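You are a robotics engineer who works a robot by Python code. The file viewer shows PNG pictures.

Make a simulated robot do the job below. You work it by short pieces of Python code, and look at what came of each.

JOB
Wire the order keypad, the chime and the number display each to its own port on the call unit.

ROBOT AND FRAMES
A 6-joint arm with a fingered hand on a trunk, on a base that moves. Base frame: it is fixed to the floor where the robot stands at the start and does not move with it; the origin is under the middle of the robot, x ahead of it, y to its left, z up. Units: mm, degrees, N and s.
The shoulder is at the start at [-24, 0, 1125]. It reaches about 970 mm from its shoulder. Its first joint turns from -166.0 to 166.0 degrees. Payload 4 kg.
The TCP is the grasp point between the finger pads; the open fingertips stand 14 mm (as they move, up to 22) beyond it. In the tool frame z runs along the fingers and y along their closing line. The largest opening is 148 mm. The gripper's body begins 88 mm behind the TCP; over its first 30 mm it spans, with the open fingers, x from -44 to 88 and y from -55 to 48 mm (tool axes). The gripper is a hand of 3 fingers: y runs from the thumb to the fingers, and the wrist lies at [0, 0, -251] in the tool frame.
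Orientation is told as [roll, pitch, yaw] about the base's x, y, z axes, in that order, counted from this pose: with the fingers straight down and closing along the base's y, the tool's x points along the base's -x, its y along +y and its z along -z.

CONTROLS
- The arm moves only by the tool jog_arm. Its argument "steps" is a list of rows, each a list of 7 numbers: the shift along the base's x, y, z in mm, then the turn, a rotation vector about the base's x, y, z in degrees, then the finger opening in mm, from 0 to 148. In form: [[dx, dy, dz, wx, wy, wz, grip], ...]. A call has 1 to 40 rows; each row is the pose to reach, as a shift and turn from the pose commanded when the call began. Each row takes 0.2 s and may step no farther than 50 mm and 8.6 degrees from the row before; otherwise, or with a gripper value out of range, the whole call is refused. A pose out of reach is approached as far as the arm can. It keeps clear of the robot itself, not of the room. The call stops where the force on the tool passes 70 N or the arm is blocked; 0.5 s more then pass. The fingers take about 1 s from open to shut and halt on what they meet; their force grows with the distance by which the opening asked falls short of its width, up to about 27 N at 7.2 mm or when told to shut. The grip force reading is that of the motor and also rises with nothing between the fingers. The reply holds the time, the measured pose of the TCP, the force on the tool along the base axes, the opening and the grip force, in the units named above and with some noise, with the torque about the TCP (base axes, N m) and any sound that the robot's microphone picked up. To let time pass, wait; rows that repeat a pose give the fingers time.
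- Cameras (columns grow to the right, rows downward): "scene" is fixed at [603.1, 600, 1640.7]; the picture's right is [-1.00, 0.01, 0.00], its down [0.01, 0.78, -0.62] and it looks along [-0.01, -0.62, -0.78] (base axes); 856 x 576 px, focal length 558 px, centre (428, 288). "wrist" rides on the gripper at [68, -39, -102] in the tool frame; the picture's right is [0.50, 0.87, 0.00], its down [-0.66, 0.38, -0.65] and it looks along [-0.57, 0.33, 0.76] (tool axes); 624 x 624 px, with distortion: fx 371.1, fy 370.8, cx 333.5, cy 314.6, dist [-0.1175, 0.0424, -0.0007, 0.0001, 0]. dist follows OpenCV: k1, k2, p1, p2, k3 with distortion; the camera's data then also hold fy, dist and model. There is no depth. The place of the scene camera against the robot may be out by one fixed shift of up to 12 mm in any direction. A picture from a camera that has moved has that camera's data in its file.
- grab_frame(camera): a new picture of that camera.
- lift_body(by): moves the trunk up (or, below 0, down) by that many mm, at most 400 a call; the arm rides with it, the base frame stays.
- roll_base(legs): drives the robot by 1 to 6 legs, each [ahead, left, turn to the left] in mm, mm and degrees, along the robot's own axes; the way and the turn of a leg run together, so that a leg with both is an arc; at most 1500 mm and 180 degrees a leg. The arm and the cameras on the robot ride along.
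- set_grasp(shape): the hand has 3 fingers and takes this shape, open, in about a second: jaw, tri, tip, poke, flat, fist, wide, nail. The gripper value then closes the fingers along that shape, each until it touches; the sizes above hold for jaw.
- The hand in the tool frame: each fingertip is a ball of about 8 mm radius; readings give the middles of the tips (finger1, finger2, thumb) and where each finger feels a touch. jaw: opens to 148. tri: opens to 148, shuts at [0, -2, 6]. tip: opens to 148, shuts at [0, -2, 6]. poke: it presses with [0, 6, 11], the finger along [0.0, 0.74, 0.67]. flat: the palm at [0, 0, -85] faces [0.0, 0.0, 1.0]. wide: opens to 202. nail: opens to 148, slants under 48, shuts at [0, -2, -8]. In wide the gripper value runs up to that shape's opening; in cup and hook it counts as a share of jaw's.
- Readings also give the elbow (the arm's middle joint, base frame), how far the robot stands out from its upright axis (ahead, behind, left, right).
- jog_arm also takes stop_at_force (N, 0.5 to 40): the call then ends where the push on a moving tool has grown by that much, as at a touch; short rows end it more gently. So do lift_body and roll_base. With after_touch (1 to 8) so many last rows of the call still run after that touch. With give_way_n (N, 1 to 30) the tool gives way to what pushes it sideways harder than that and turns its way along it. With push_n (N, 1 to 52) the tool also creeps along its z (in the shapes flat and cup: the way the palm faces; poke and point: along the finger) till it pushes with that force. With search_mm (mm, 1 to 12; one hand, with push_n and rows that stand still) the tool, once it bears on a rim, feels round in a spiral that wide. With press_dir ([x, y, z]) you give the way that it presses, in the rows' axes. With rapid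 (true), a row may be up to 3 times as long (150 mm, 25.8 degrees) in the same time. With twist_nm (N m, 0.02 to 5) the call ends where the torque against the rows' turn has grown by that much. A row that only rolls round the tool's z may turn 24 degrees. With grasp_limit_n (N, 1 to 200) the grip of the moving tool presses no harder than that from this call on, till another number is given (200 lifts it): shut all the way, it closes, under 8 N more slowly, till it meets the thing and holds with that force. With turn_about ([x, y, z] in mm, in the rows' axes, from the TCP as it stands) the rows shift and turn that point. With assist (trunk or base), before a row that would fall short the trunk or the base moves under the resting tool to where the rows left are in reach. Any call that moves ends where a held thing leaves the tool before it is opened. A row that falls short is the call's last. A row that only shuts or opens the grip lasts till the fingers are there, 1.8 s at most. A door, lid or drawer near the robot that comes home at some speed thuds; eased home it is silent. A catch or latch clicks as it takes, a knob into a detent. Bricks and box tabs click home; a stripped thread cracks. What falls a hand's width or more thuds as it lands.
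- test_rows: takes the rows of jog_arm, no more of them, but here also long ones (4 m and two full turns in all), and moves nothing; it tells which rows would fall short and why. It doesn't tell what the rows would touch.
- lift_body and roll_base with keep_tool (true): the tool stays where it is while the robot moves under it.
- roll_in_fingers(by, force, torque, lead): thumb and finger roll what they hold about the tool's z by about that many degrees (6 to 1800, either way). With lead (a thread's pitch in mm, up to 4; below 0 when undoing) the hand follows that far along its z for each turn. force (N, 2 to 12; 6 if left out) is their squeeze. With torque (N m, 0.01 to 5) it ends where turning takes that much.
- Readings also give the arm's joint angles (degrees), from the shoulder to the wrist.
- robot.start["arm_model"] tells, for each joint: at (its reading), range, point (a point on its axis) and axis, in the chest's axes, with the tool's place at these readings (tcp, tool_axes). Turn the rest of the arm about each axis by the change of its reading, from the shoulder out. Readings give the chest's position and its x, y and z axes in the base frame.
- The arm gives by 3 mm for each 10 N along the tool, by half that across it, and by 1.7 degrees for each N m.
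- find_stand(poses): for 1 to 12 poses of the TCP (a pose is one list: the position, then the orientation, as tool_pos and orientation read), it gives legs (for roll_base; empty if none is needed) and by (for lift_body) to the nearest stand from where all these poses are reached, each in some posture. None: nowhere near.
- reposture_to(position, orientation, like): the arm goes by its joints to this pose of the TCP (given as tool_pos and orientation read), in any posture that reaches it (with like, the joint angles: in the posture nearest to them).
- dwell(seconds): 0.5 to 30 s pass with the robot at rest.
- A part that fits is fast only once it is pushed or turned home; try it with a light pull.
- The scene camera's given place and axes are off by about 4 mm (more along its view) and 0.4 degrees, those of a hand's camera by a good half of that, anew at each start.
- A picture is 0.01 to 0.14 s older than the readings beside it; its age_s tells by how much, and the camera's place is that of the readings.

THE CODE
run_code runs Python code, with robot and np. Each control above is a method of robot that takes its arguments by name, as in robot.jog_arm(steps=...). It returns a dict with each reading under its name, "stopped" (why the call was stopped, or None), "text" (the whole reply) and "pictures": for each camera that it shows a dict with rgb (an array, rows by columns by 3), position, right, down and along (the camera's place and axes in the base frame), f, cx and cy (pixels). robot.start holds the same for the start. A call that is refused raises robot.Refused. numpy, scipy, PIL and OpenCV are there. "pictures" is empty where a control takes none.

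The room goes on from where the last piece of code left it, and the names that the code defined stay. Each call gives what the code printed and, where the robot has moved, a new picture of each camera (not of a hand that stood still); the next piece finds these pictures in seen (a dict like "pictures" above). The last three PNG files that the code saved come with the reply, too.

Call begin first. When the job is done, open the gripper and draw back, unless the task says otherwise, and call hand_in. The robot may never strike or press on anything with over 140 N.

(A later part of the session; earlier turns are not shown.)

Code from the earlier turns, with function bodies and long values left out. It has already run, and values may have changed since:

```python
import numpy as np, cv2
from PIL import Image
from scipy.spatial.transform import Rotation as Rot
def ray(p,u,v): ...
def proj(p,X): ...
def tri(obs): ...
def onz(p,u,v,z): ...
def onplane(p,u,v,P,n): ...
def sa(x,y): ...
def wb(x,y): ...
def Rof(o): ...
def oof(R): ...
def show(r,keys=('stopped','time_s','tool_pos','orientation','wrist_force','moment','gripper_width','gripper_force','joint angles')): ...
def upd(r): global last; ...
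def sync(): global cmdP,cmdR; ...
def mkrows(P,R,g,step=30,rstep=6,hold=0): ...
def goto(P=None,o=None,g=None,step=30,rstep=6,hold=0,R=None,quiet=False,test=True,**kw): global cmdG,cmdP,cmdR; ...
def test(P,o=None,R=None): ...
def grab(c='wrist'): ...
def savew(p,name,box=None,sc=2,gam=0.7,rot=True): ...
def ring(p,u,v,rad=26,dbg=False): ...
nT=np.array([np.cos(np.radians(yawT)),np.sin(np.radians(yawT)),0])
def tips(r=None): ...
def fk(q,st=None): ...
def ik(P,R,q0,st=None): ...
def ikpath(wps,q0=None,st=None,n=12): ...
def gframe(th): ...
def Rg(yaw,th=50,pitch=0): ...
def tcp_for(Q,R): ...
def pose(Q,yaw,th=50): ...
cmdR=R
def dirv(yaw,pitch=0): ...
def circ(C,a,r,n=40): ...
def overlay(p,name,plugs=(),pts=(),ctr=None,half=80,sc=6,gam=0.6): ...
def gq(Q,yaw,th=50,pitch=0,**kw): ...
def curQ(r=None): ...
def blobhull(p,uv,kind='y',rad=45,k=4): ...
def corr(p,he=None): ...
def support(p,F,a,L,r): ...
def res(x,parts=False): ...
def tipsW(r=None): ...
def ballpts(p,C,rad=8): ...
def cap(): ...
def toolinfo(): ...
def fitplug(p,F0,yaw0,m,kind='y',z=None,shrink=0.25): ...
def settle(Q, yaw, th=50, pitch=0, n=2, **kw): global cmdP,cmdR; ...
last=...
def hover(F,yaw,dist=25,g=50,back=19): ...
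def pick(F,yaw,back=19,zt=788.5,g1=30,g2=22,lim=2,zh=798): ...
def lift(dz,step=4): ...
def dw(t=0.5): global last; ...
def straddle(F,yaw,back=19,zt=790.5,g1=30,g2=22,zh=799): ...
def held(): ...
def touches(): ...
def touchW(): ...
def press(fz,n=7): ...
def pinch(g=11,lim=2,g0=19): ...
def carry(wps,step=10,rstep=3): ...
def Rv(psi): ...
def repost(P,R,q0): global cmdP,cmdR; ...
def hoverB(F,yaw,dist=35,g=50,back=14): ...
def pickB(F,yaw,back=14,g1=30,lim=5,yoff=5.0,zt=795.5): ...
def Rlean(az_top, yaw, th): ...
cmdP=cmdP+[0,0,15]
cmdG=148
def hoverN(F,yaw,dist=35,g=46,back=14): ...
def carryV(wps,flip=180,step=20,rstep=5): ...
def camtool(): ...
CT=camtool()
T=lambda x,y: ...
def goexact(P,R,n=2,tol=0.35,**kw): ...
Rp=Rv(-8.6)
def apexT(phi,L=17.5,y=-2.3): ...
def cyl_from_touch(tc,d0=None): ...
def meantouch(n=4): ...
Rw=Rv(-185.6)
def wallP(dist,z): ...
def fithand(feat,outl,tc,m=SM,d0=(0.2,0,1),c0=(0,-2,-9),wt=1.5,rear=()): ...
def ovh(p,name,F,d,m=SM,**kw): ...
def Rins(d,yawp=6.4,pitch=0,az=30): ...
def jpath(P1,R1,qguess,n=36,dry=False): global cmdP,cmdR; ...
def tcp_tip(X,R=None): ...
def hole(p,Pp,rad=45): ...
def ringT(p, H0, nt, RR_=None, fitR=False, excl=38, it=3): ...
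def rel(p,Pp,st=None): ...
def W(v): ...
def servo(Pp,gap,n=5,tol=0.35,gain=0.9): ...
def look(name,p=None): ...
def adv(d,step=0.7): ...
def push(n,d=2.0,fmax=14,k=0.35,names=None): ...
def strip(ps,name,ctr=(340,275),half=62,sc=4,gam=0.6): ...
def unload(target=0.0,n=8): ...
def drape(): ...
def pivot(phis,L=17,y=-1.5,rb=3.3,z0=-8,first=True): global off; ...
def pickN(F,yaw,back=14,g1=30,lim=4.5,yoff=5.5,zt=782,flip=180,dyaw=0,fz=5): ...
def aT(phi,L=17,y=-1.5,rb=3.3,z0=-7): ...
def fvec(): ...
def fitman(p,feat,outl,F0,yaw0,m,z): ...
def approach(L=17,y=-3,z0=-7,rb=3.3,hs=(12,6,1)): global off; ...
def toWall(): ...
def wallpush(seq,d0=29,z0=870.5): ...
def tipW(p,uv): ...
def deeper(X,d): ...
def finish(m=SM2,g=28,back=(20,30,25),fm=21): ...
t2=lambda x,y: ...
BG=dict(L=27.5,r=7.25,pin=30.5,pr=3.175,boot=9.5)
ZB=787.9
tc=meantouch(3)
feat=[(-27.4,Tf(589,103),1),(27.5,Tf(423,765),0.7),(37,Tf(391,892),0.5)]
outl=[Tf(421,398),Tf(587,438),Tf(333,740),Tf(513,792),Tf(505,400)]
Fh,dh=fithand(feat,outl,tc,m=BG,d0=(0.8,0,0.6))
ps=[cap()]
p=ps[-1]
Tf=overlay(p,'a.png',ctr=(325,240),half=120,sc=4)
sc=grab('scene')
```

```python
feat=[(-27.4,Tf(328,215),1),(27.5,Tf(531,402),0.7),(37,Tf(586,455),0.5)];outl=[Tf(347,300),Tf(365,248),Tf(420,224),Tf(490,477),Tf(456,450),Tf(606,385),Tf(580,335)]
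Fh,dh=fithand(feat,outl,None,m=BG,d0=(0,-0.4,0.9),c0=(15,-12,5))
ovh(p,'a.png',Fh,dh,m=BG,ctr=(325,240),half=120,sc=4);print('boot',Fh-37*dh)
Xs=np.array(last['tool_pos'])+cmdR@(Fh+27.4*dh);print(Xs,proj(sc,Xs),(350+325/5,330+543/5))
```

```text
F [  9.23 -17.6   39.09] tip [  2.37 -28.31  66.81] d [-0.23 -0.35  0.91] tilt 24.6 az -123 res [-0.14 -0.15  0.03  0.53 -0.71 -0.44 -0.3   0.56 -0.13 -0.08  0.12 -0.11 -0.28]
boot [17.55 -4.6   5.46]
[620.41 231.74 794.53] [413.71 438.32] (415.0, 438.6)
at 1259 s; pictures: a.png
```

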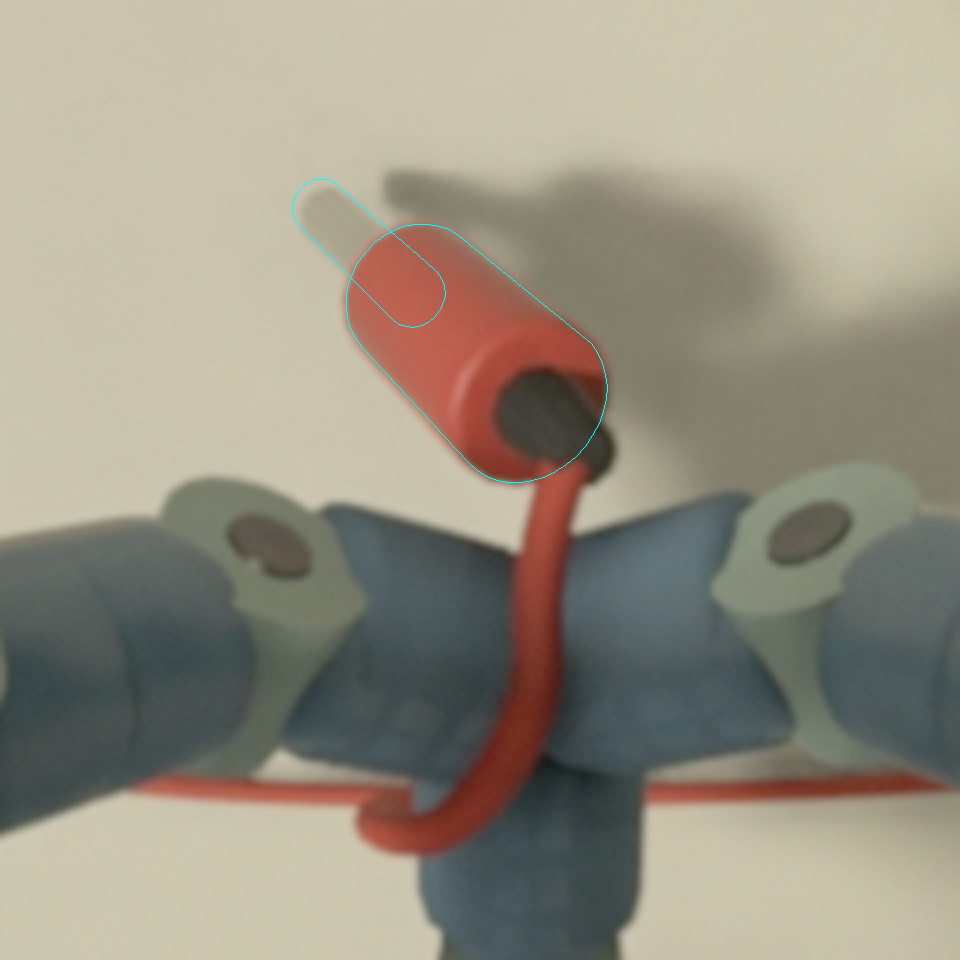

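```python
goto([615,205,848],step=3,hold=1,quiet=True)
goto([620,193,832],step=3,hold=1,quiet=True)
goto([626,178,812],step=3,hold=1,quiet=True)
goto([629,170,793],step=3,hold=2,quiet=True,stop_at_force=3);ps=[cap()];print(last['tool_pos'],last['stopped'])
goto(g=50,hold=5,quiet=True);ps.append(cap())
goto(cmdP+[0,10,0],step=4,hold=1,quiet=True)
goto(cmdP+[0,0,40],step=6,hold=2,quiet=True);ps.append(cap())
strip(ps,'a.png',ctr=(325,290),half=200,sc=1)
```

```text
[629.7, 170.3, 793.0] None
at 1271 s; pictures: scene, wrist, a.png
```

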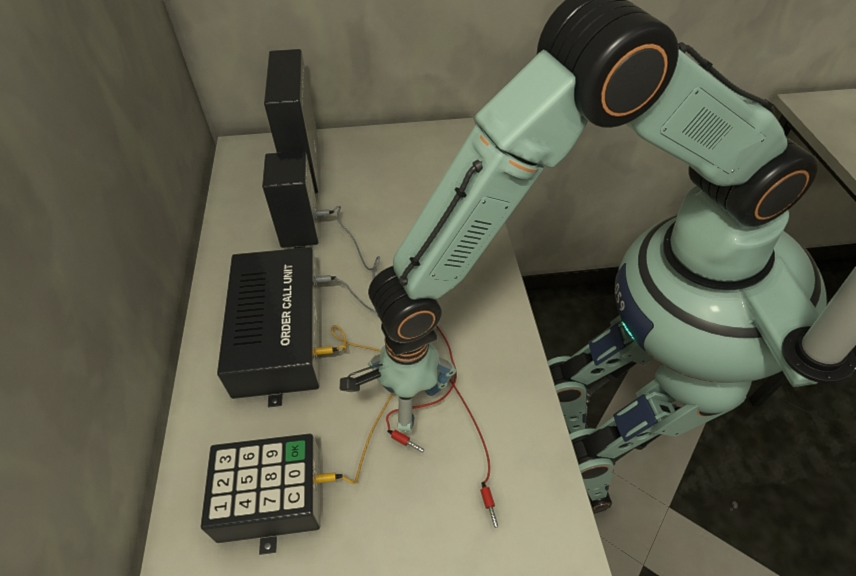

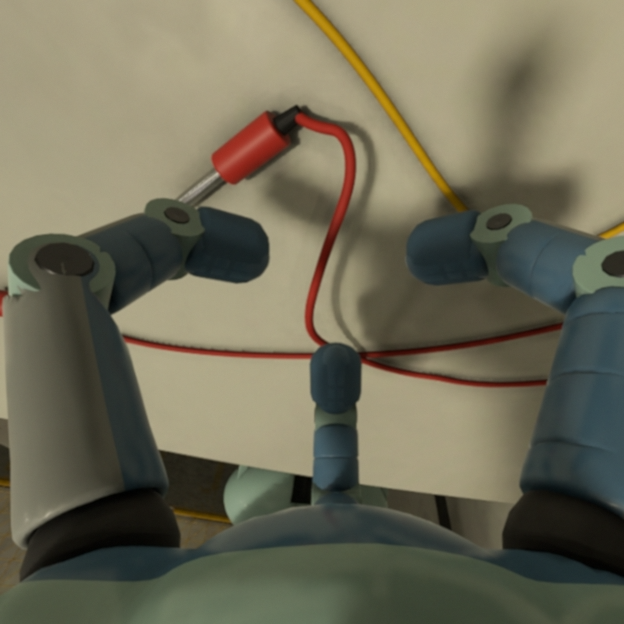

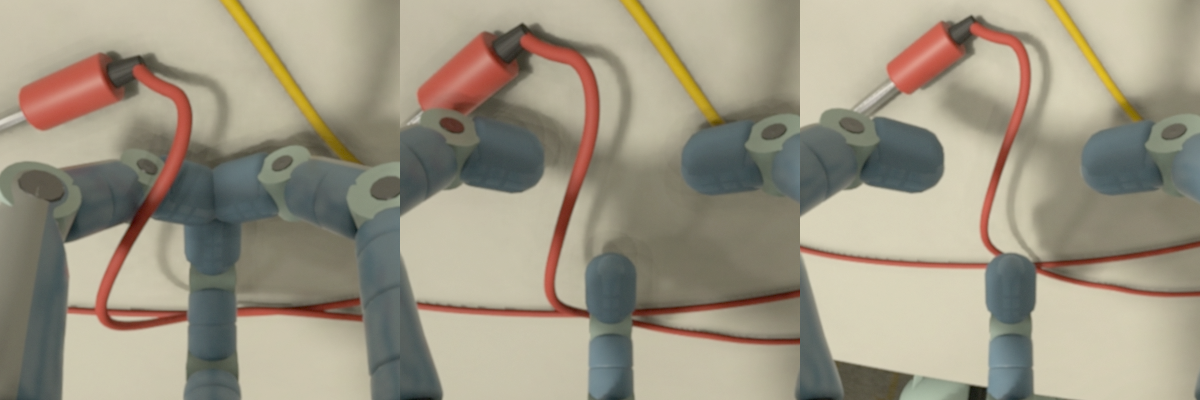

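```python
p=ps[-1];A_=onz(p,224,166,ZB);B_=onz(p,298,116,ZB);yw=np.degrees(np.arctan2(*(A_-B_)[[1,0]]));print(A_,yw)
goto(cmdP+[0,10,25],R=Rv(-110),step=10,rstep=6,hold=0,quiet=True)
p=hoverN(A_,yw,g=52);F,yaw=fitplug(p,A_,yw,BG,kind='r',z=ZB);print(last['joint angles'])
overlay(p,'a.png',[(F,dirv(yaw),BG)],ctr=proj(p,F-8*dirv(yaw)),half=100,sc=5)
```

```text
[636.1 232.6 787.9] 144.74364128703718
fit [636.55 233.16 148.69] rms 0.47
[-20.4, 43.7, 0.0, 95.3, -4.6, 34.2, -24.4]
at 1278 s; pictures: scene, wrist, a.png
```

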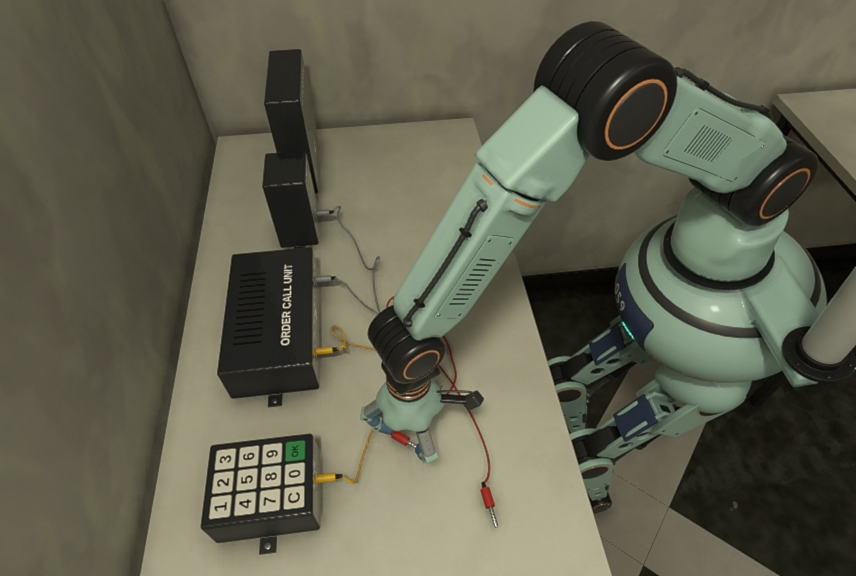

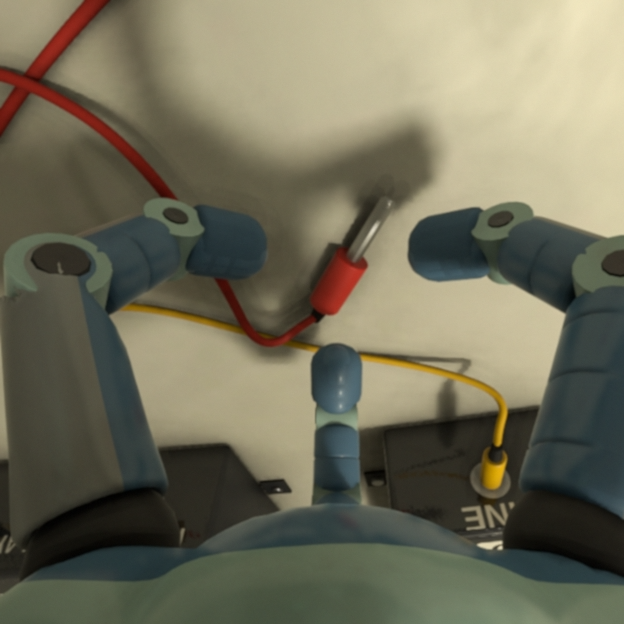

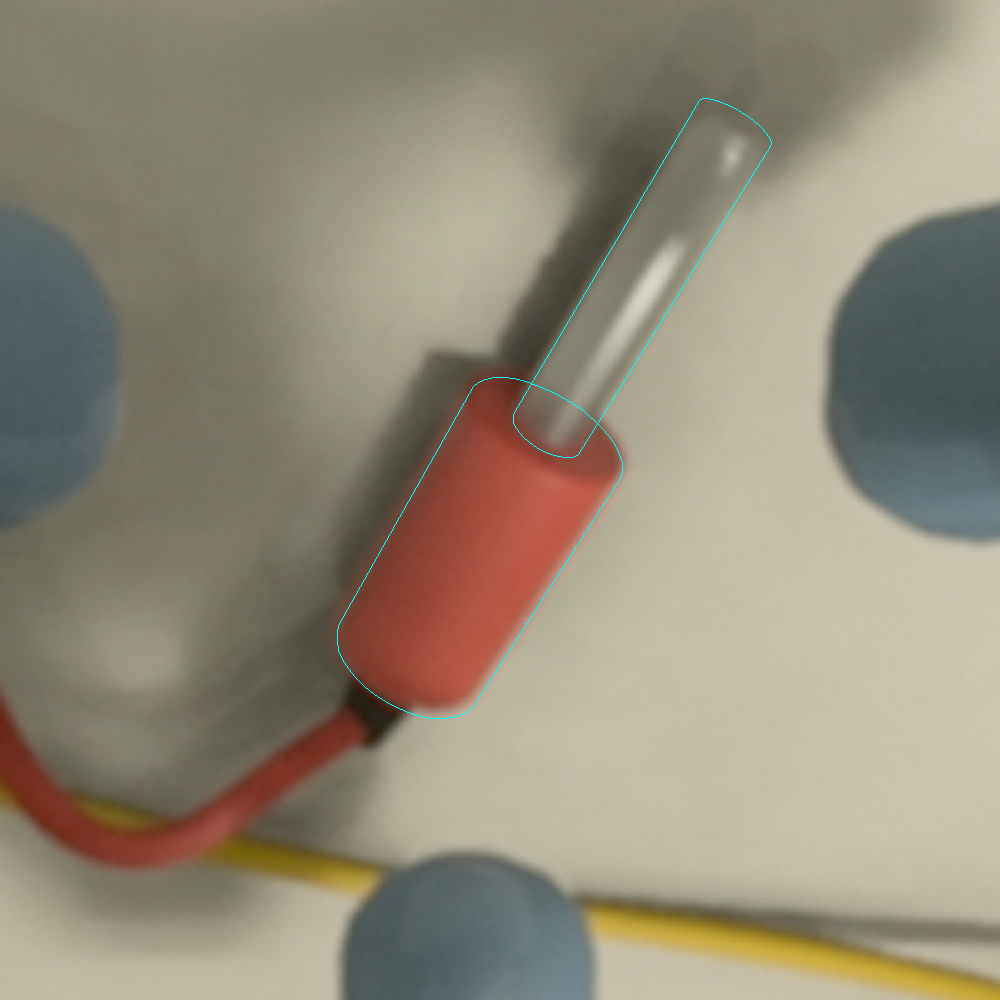

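```python
import inspect
print(Rp,Rw,F,yaw,cmdP,cmdG)
p=cap();overlay(p,'a.png',ctr=(312,312),half=312,sc=1.5,gam=0.8)
```

```text
[[-0.99  0.15  0.  ]
 [ 0.15  0.99  0.  ]
 [ 0.    0.   -1.  ]] [[ 1.  -0.1  0. ]
 [-0.1 -1.   0. ]
 [ 0.   0.  -1. ]] [636.55 233.16 787.9 ] 148.68739763900743 [627.06 226.46 816.23] 52
at 1278 s; pictures: a.png
```

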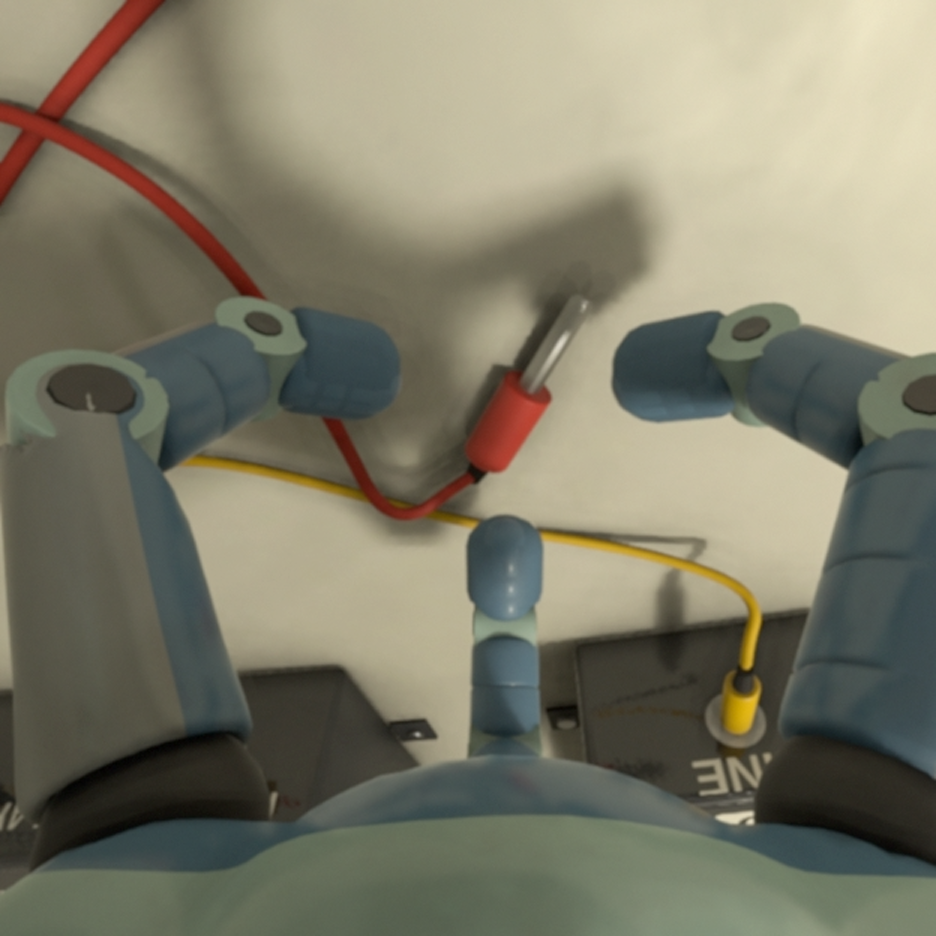

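```python
def pickS(F,yaw,back=12.8,g1=34,lim=4.5,yoff=6.2,zt=782,dyaw=0,up=2.7):
    R=Rv(yaw-180+dyaw);P=F-back*dirv(yaw)+R[:,1]*yoff
    P[2]=zt+26;goto(P,R=R,g=g1+5,hold=3,quiet=True)
    P[2]=zt+17;goto(P,g=g1,hold=4,quiet=True)
    e=P-np.array(last['tool_pos']);print('err',e)
    goto(cmdP+e+[0,0,-12],step=4,hold=3,quiet=True);print(last['tool_pos'],tips(),last['mean force'],touches())
    P[2]=780.3+up;e=P-np.array(last['tool_pos'])
    goto(cmdP+e,step=1,hold=3,quiet=True);print(P,last['tool_pos'],tips(),last['mean force'],touches())
    return cap()
pa=pickS(F,yaw)
overlay(pa,'a.png',plugs=[(F,dirv(yaw),BG)],ctr=(340,275),half=110,sc=4,gam=0.7)
```

```text
err [-0.89 -0.6  -0.2 ]
[649.7, 231.6, 786.0] w 33.6 F 0.1 r [24.6 24.5 24.4] z [-7.8 -8.2 -8.1] [0.03, -0.05, 0.15] [None, None, None]
[650.71 231.8  783.  ] [651.1, 231.3, 782.6] w 33.6 F 0.1 r [24.6 24.5 24.4] z [-7.8 -8.2 -8.1] [0.43, -0.18, 0.22] [None, None, None]
at 1283 s; pictures: scene, wrist, a.png
```

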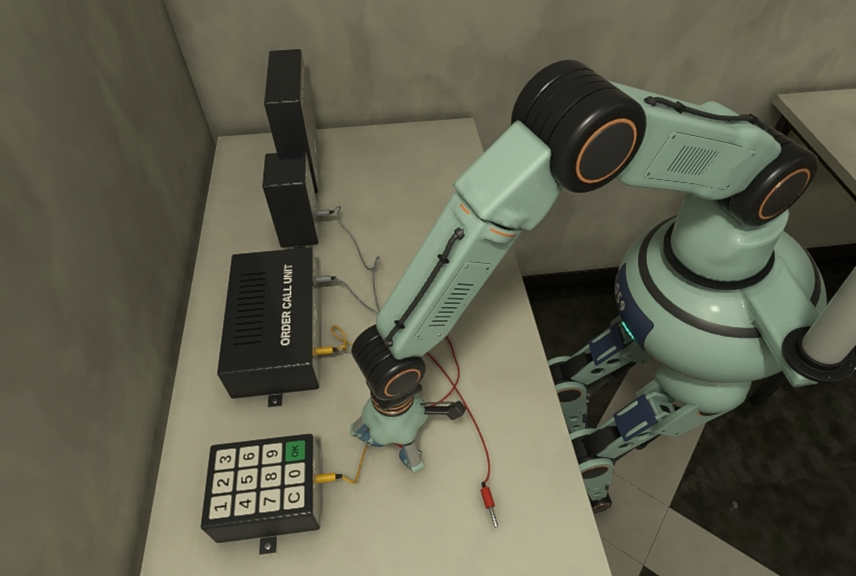

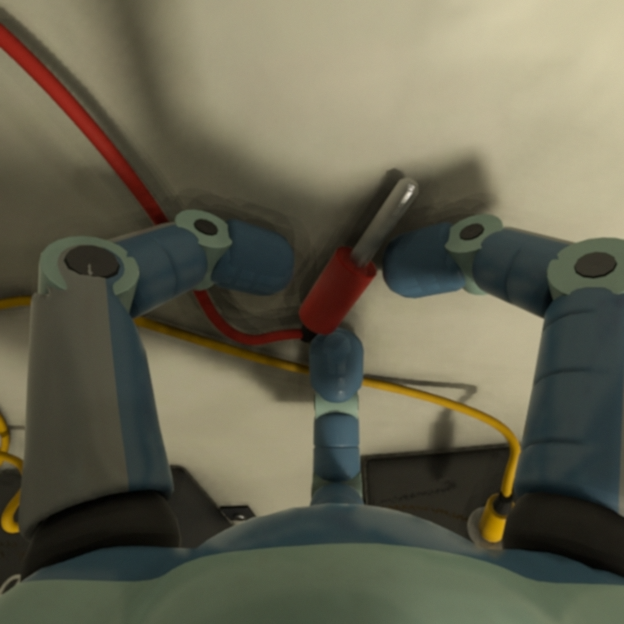

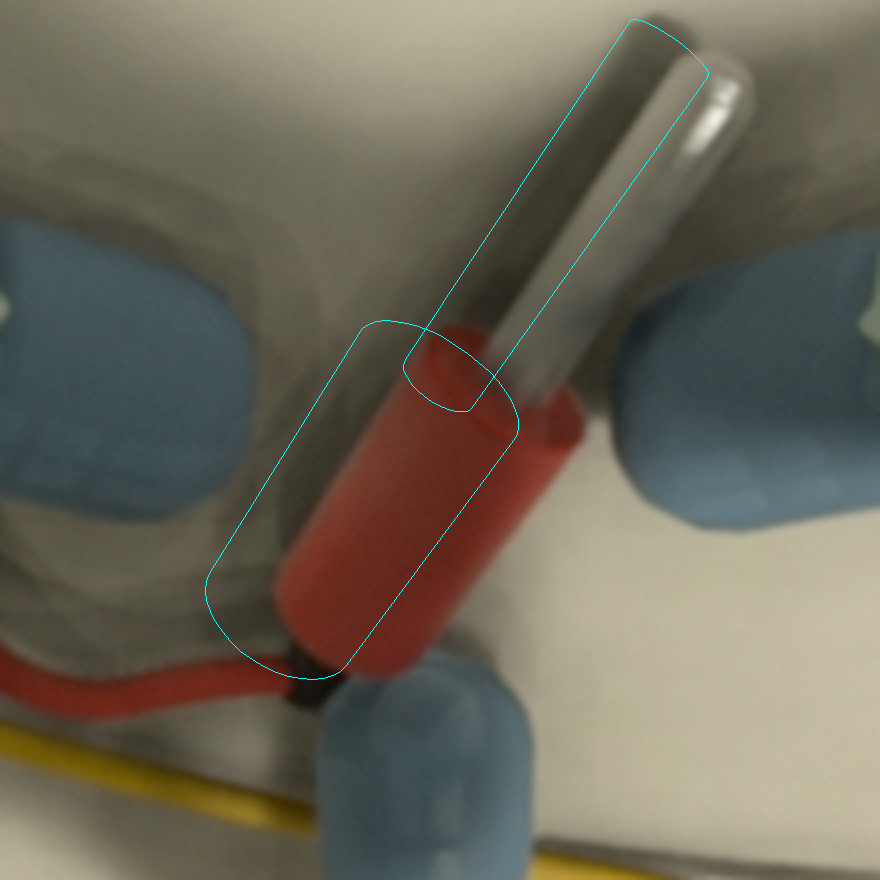

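```python
pa=cap()
F,yaw=fitplug(pa,F+cmdR[:,1]*5,yaw,BG,kind='r',z=ZB)
R=Rof(last['orientation']);print('tool',R.T@(F-np.array(last['tool_pos'])),R.T@dirv(yaw))
overlay(pa,'a.png',plugs=[(F,dirv(yaw),BG)],ctr=(340,275),half=110,sc=4,gam=0.7)
```

```text
fit [637.18 238.52 149.09] rms 0.51
tool [15.65 -1.13 -5.24] [ 1.   -0.01  0.  ]
at 1283 s; pictures: a.png
```

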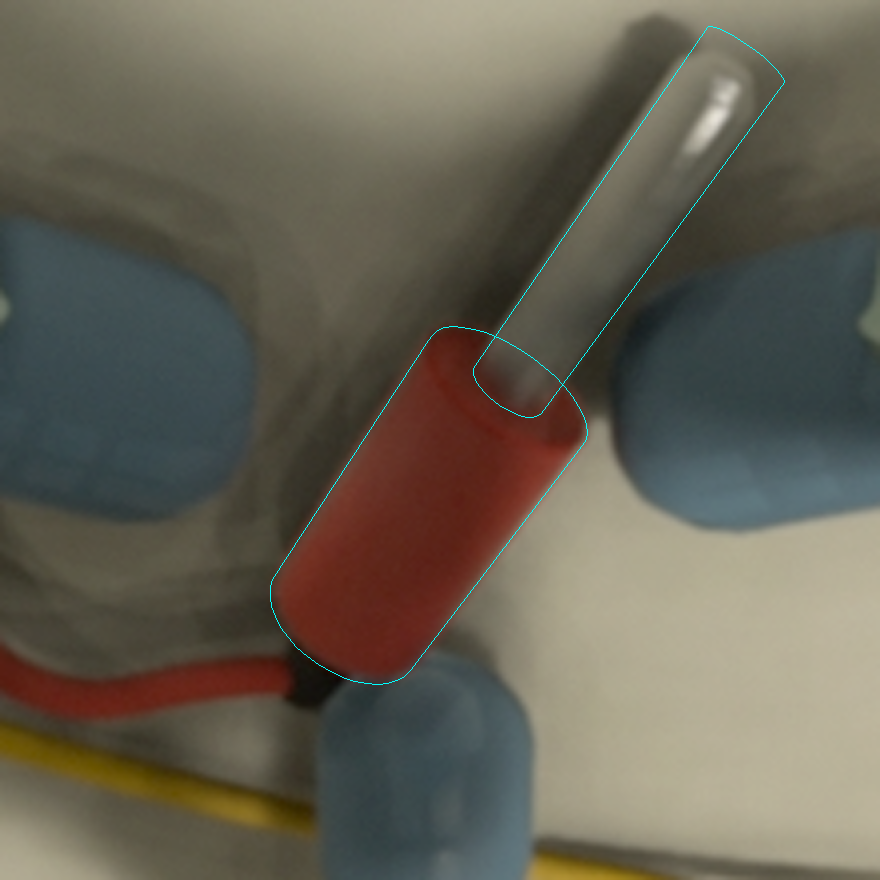

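```python
goto(cmdP+cmdR@np.array([2.6,4.0,0])+[0,0,0.4],step=1.5,hold=3,quiet=True);print(last['tool_pos'],last['mean force'],touches())
pa=cap()
F,yaw=fitplug(pa,F,yaw,BG,kind='r',z=ZB)
R=Rof(last['orientation']);Ft=R.T@(F-np.array(last['tool_pos']));print('tool',Ft,R.T@dirv(yaw))
pb=None
if abs(Ft[0]-13)<1.5 and -7.5<Ft[1]<-3:
    goto(g=0,hold=8,quiet=True,grasp_limit_n=4.5);dw(0.5);print(last['tool_pos'],tips(),last['mean force'],touches());pb=cap()
strip([pa,pb or pa],'a.png',ctr=(345,275),half=100,sc=3,gam=0.7)
```

```text
[650.6, 236.0, 782.5] [0.07, 0.21, 0.16] [None, None, None]
fit [638.86 235.35 148.84] rms 0.97
tool [ 9.69 -6.71 -5.34] [ 1.   -0.01  0.  ]
at 1284 s; pictures: scene, wrist, a.png
```

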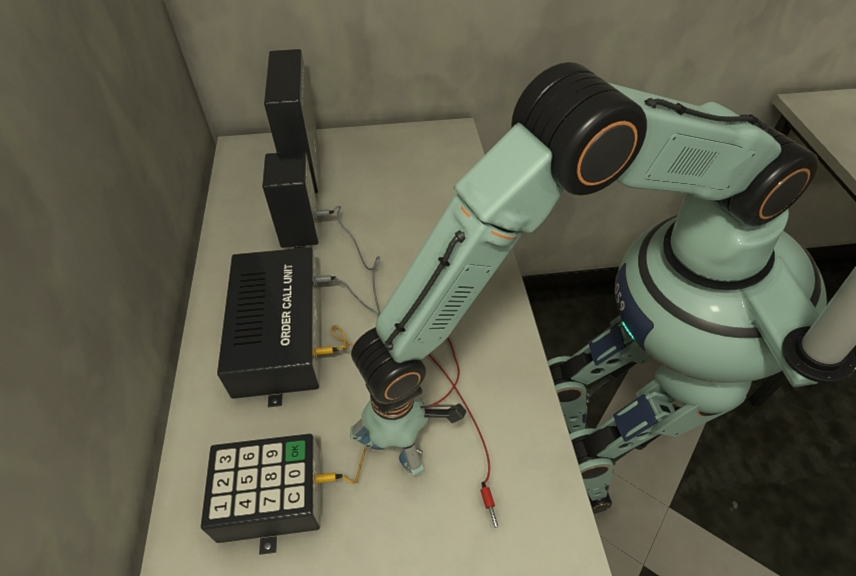

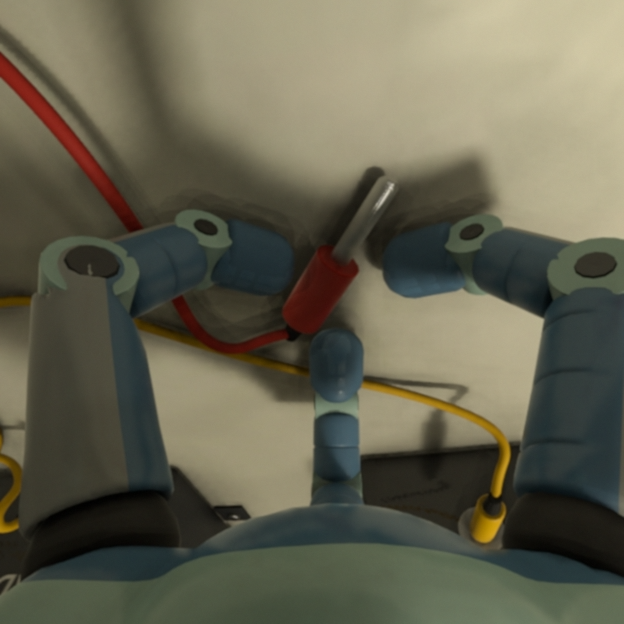

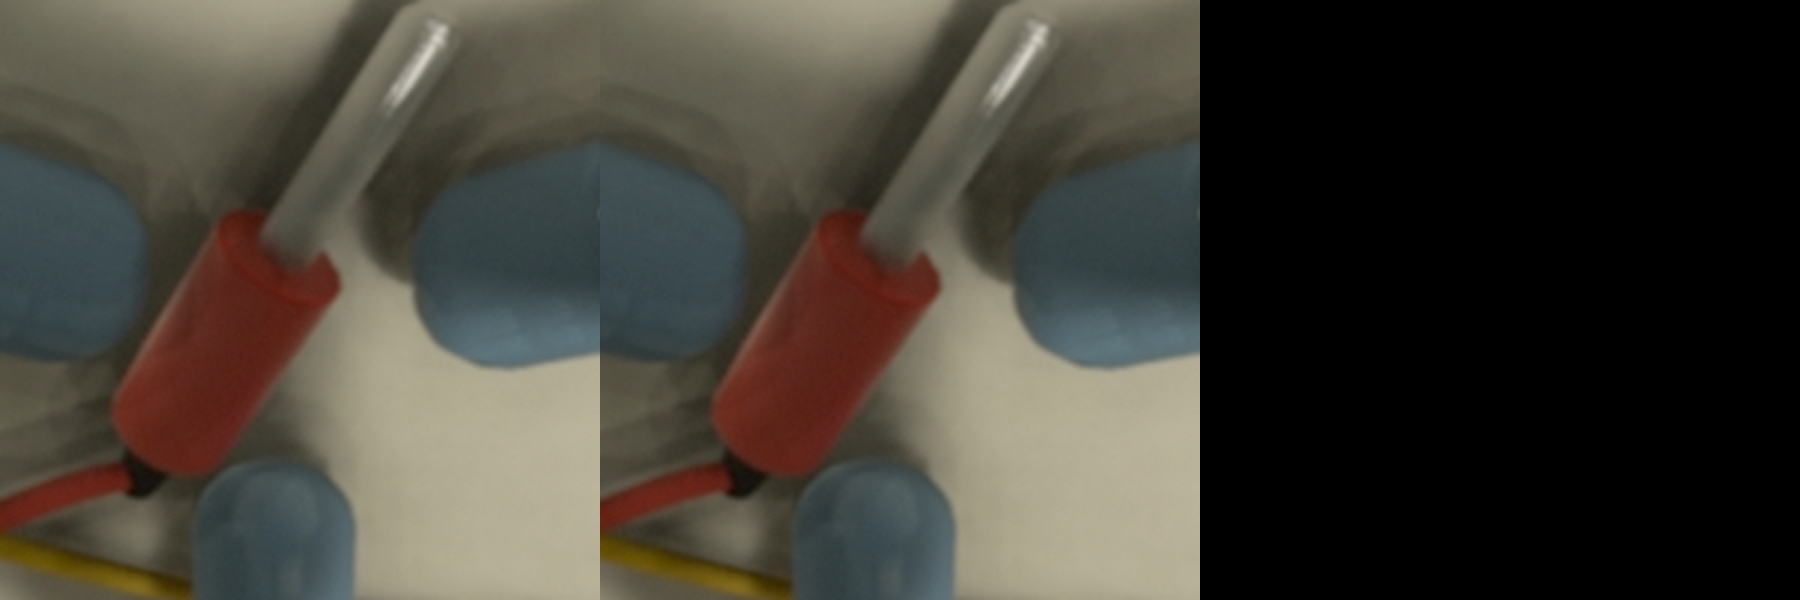

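```python
overlay(pa,'a.png',plugs=[(F,dirv(yaw),BG)],ctr=(340,275),half=110,sc=4,gam=0.7)
```

```text
at 1284 s; pictures: a.png
```

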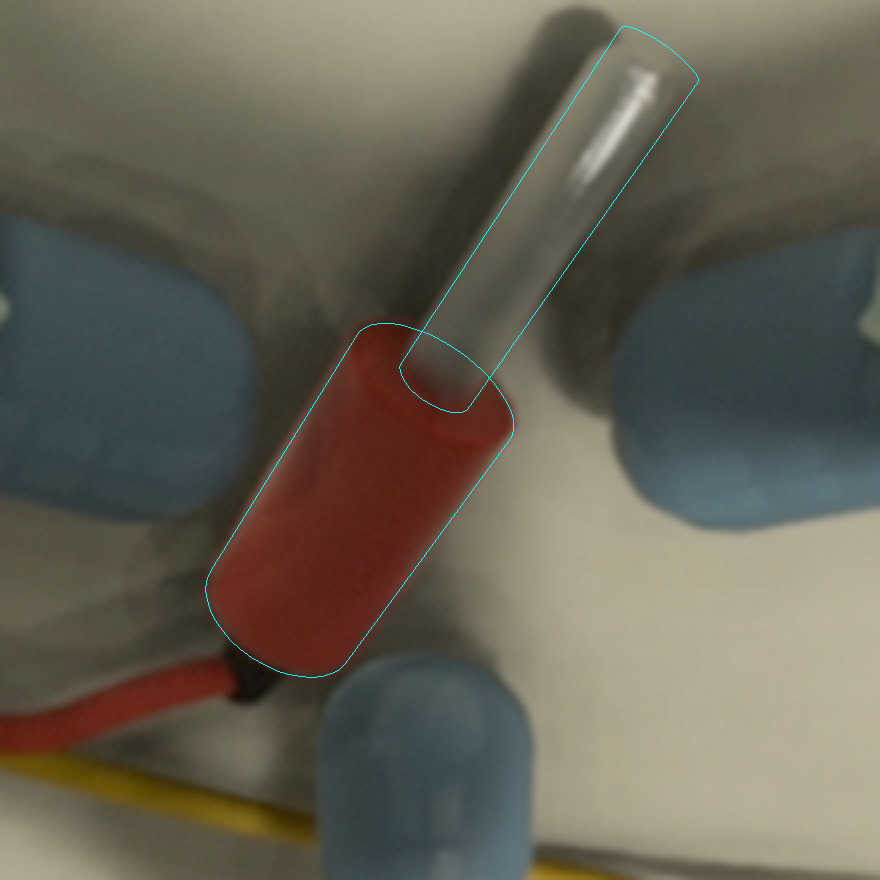

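```python
print(CT['position'],CT['right'],CT['down'],CT['along'])
def fitT(p,zt=-5.3,F0=(13,-6),m=BG,kind='r'):
    pt=dict(CT);pt['rgb']=p['rgb']
    return fitplug(pt,np.array([*F0,zt]),0,m,kind=kind,z=zt)
Ft,yt=fitT(pa)
R=Rof(last['orientation']);print(R.T@(pa['position']-np.array(last['tool_pos'])),R.T@pa['along'],last['orientation'])
```

```text
[  65.37  -37.66 -102.61] [0.5  0.87 0.  ] [-0.65  0.38 -0.65] [-0.57  0.32  0.76]
fit [12.42 -5.88 -0.89] rms 0.5
[  64.16  -39.16 -104.14] [-0.57  0.32  0.76] [-0.2, 0.2, -31.5]
at 1284 s; pictures: none, as the robot has not moved
```

```python
goto(g=0,hold=8,quiet=True,grasp_limit_n=4.5);dw(0.5);print(last['tool_pos'],tips(),last['mean force'],touches());pb=cap()
goto(cmdP+[0,0,12],step=3,hold=3,quiet=True);print(last['tool_pos'],tips(),last['mean force'],touches());pc=cap()
strip([pa,pb,pc],'a.png',ctr=(345,265),half=100,sc=3,gam=0.7)
```

```text
[650.7, 236.0, 782.5] w 16.5 F 4.0 r [14.6 14.2 17.7] z [-9.5 -8.6 -7.9] [0.36, 0.33, -0.21] [[8.6, 3.8, -8.2], [-9.0, 0.2, -3.1], [-1.4, -12.6, -6.7]]
[652.0, 237.2, 796.5] w 16.4 F 4.1 r [14.6 13.3 17.7] z [-9.5 -8.9 -7.9] [0.42, -0.02, 0.2] [[8.9, 4.0, -8.3], [-9.4, 0.8, -2.6], [-1.3, -12.2, -6.7]]
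at 1289 s; pictures: scene, wrist, a.png
```

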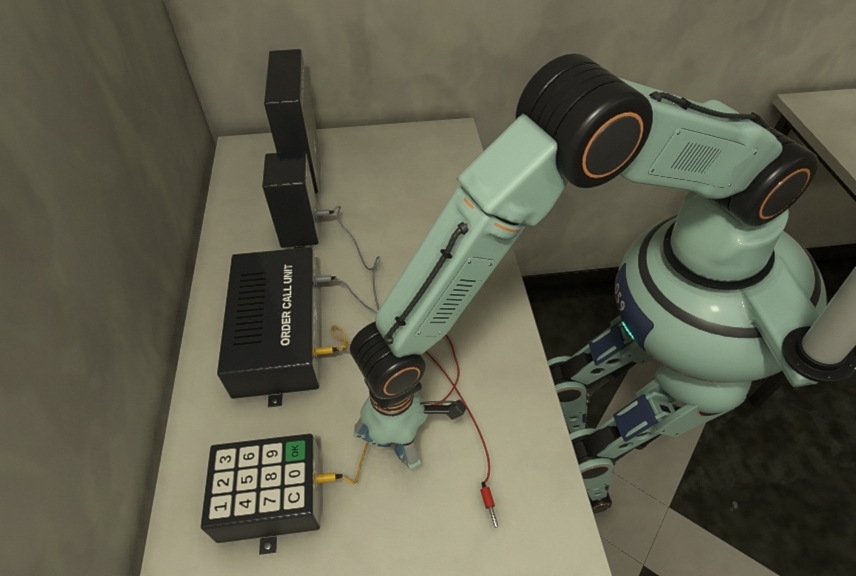

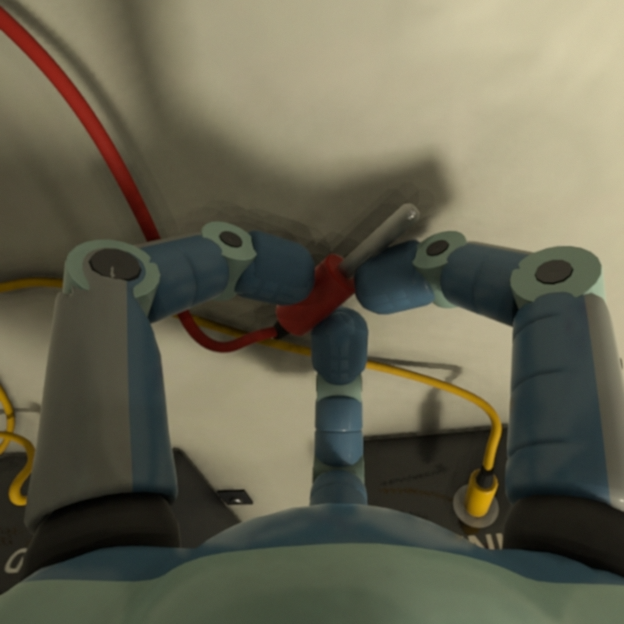

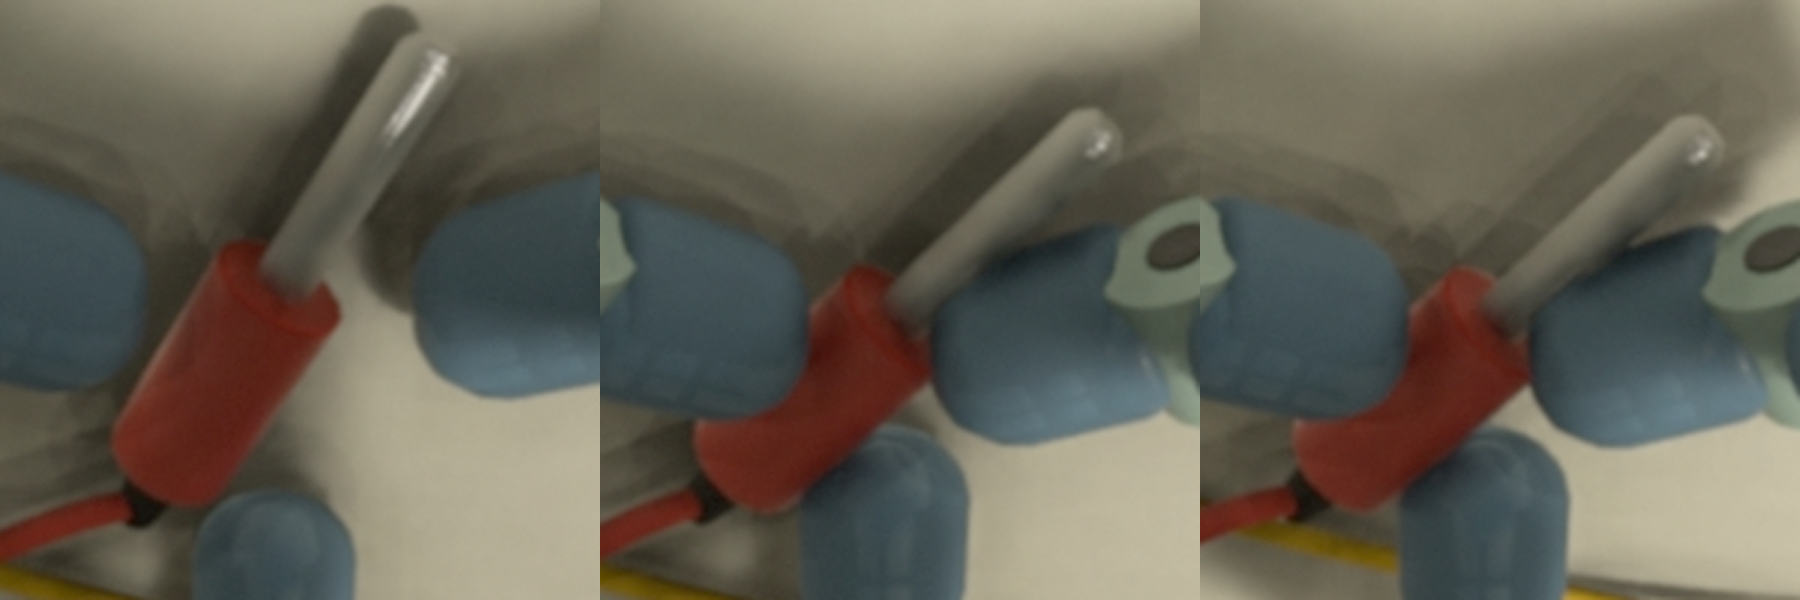

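```python
goto(cmdP+[0,0,-12],step=2,hold=3,quiet=True);print(last['tool_pos'],tips(),last['mean force'],touches())
goto(g=24,hold=3,quiet=True);goto(g=35,hold=4,quiet=True);print(last['tool_pos'],tips(),last['mean force'],touches())
pa=cap();zt_=last['tool_pos'][2]-ZB
Ft,yt=fitT(pa,zt=zt_,F0=(9,-3))
ovh(pa,'a.png',Ft,dirv(yt),BG,ctr=(340,275),half=110,sc=4,gam=0.7)
```

```text
[650.8, 236.8, 782.6] w 16.4 F 4.5 r [14.6 13.3 17.7] z [-9.5 -8.9 -7.9] [-0.24, -0.28, -0.06] [[8.4, 4.6, -7.8], [-9.3, 1.0, -2.4], [-1.5, -11.7, -6.8]]
[650.9, 236.8, 782.5] w 34.1 F 0.1 r [25.9 25.6 26.4] z [-8.6 -8.2 -8.3] [0.15, 0.18, -0.12] [None, None, None]
fit [10.27 -5.88 14.01] rms 0.4
at 1294 s; pictures: scene, wrist, a.png
```

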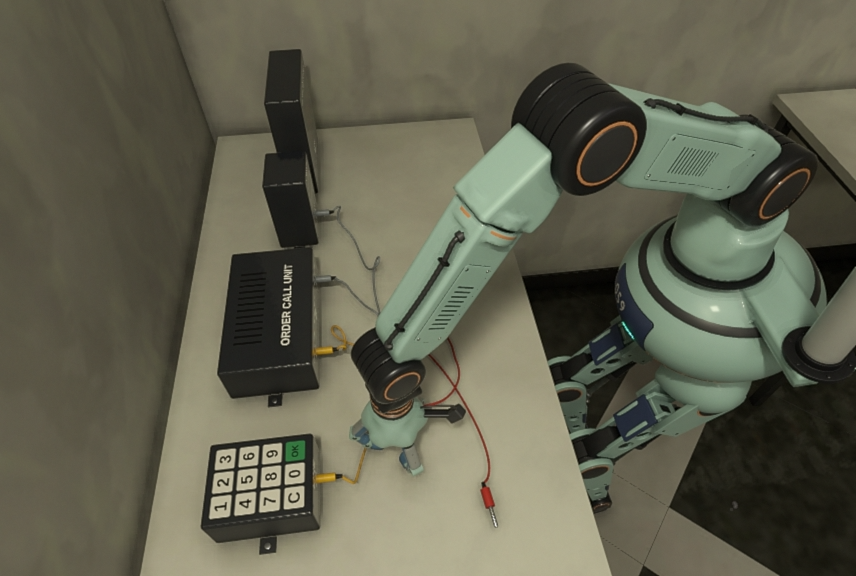

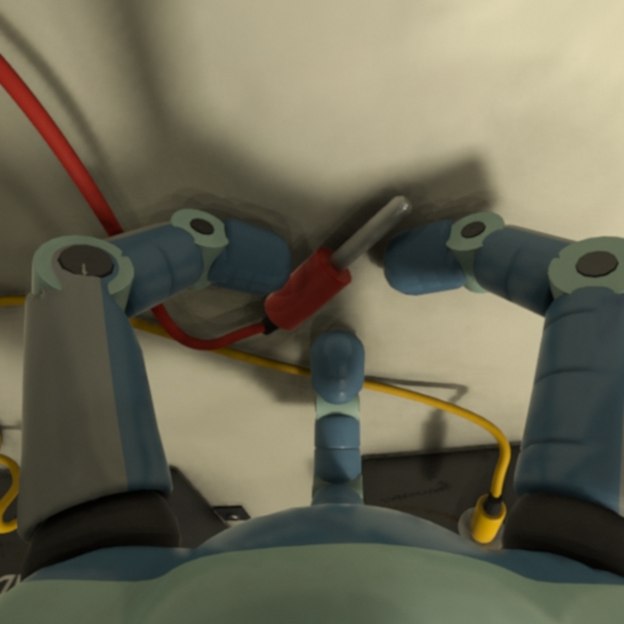

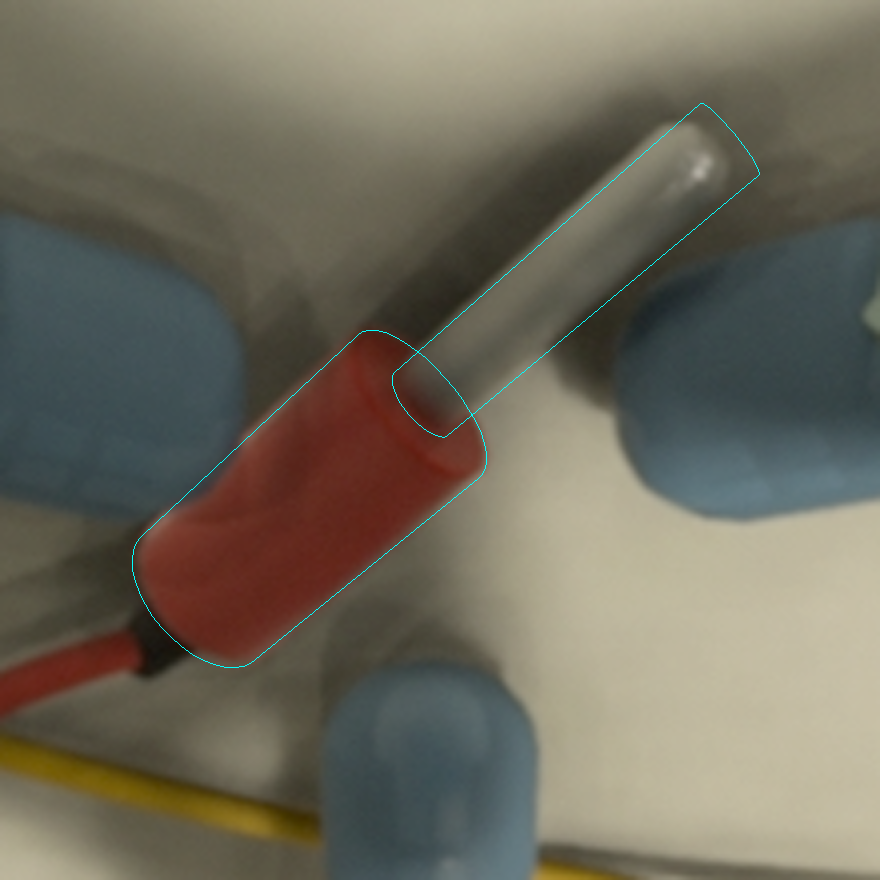

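```python
def realign(Ft,yt,want=(14.2,-5.5),wyaw=0,dz=0):
    R2=cmdR@Rot.from_euler('z',yt-wyaw,degrees=True).as_matrix()
    P2=cmdP+cmdR@np.array([Ft[0],Ft[1],0])-R2@np.array([*want,0])+[0,0,dz]
    goto(P2,R=R2,step=1.5,rstep=3,hold=3,quiet=True);print(last['tool_pos'],last['mean force'],touches())
    p=cap();zt_=last['tool_pos'][2]-ZB
    Ft,yt=fitT(p,zt=zt_,F0=want);return p,Ft,yt
pa,Ft,yt=realign(Ft,yt)
ovh(pa,'a.png',Ft,dirv(yt),BG,ctr=(340,275),half=110,sc=4,gam=0.7)
```

```text
[653.1, 230.0, 783.6] [-0.03, -0.01, 0.12] [None, None, None]
fit [13.1  -9.93  0.71] rms 0.77
at 1296 s; pictures: scene, wrist, a.png
```

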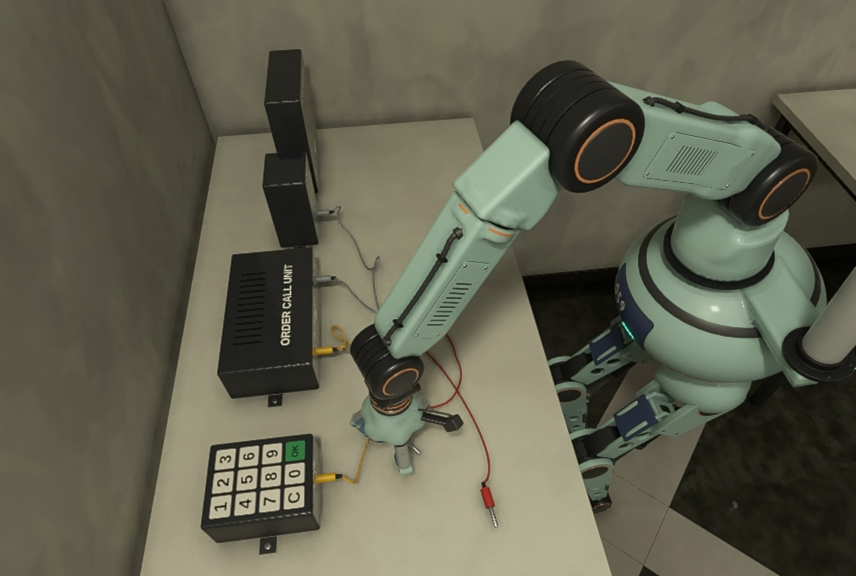

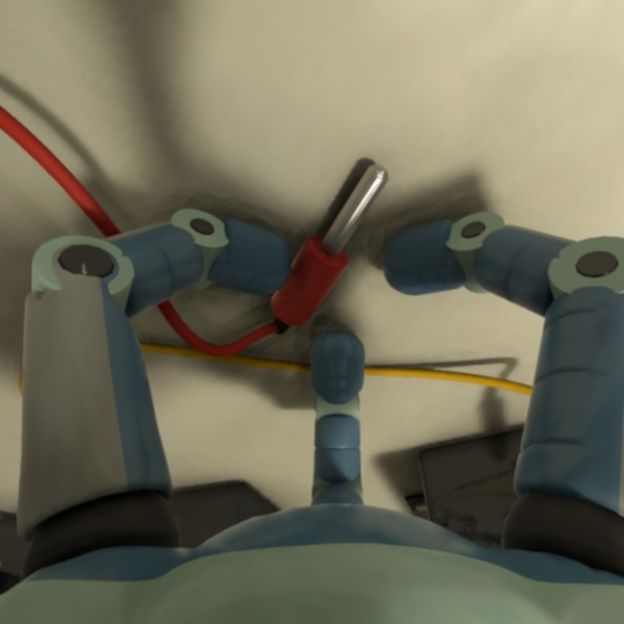

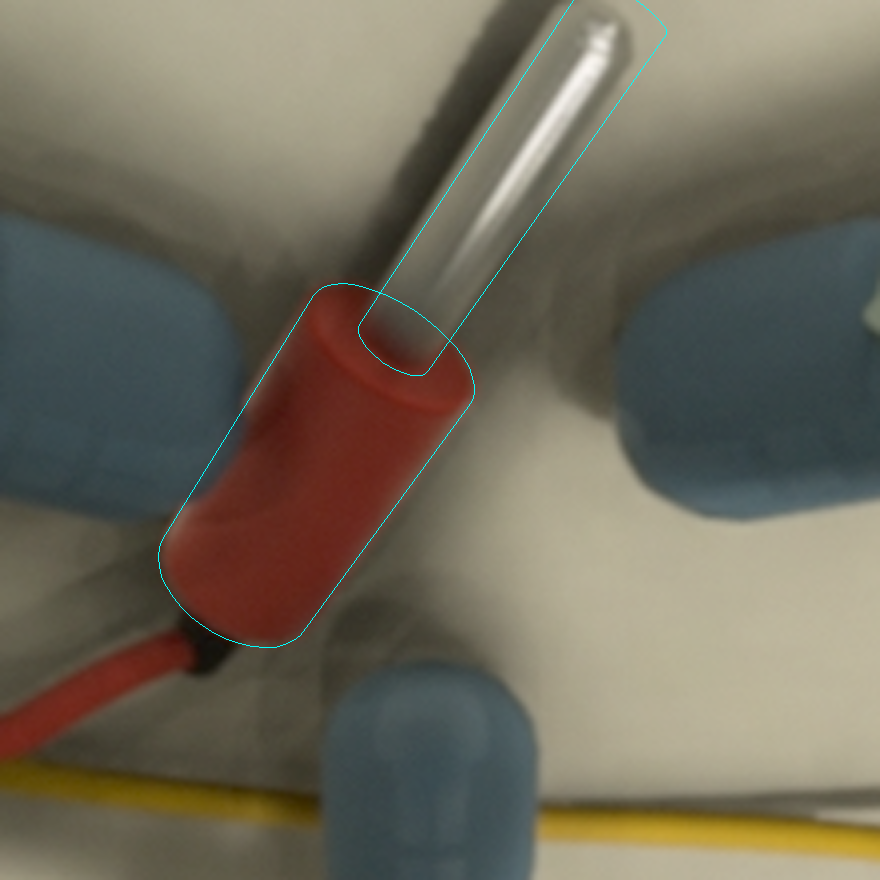

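```python
pa,Ft,yt=realign(Ft,yt,want=(14.3,-7.5),dz=-0.6)
if 13.4<Ft[0]<15.2:
    goto(g=0,hold=8,quiet=True,grasp_limit_n=4.5);dw(0.5);print(last['tool_pos'],tips(),last['mean force'],touches());pb=cap()
    goto(cmdP+[0,0,10],step=3,hold=3,quiet=True);print(last['tool_pos'],tips(),last['mean force'],touches());pc=cap()
    strip([pa,pb,pc],'a.png',ctr=(345,255),half=100,sc=3,gam=0.7)
```

```text
[651.4, 228.2, 783.4] [-0.21, 0.16, 0.12] [None, None, None]
fit [13.77 -9.71 -0.15] rms 1.09
[651.4, 228.3, 783.6] w 19.8 F 2.6 r [14.3 16.3 19. ] z [-9.  -9.  -9.5] [-0.01, 0.03, 0.0] [[12.1, 1.0, -6.4], [-11.4, 3.1, -8.2], [-0.5, -12.1, -6.2]]
[651.4, 228.3, 793.4] w 18.4 F 3.7 r [14.7 16.5 18.2] z [-7.5 -8.2 -8.7] [0.13, -0.13, 0.02] [[12.0, 1.2, -4.8], [-11.7, 2.9, -7.3], [1.1, -11.7, -6.6]]
at 1302 s; pictures: scene, wrist, a.png
```

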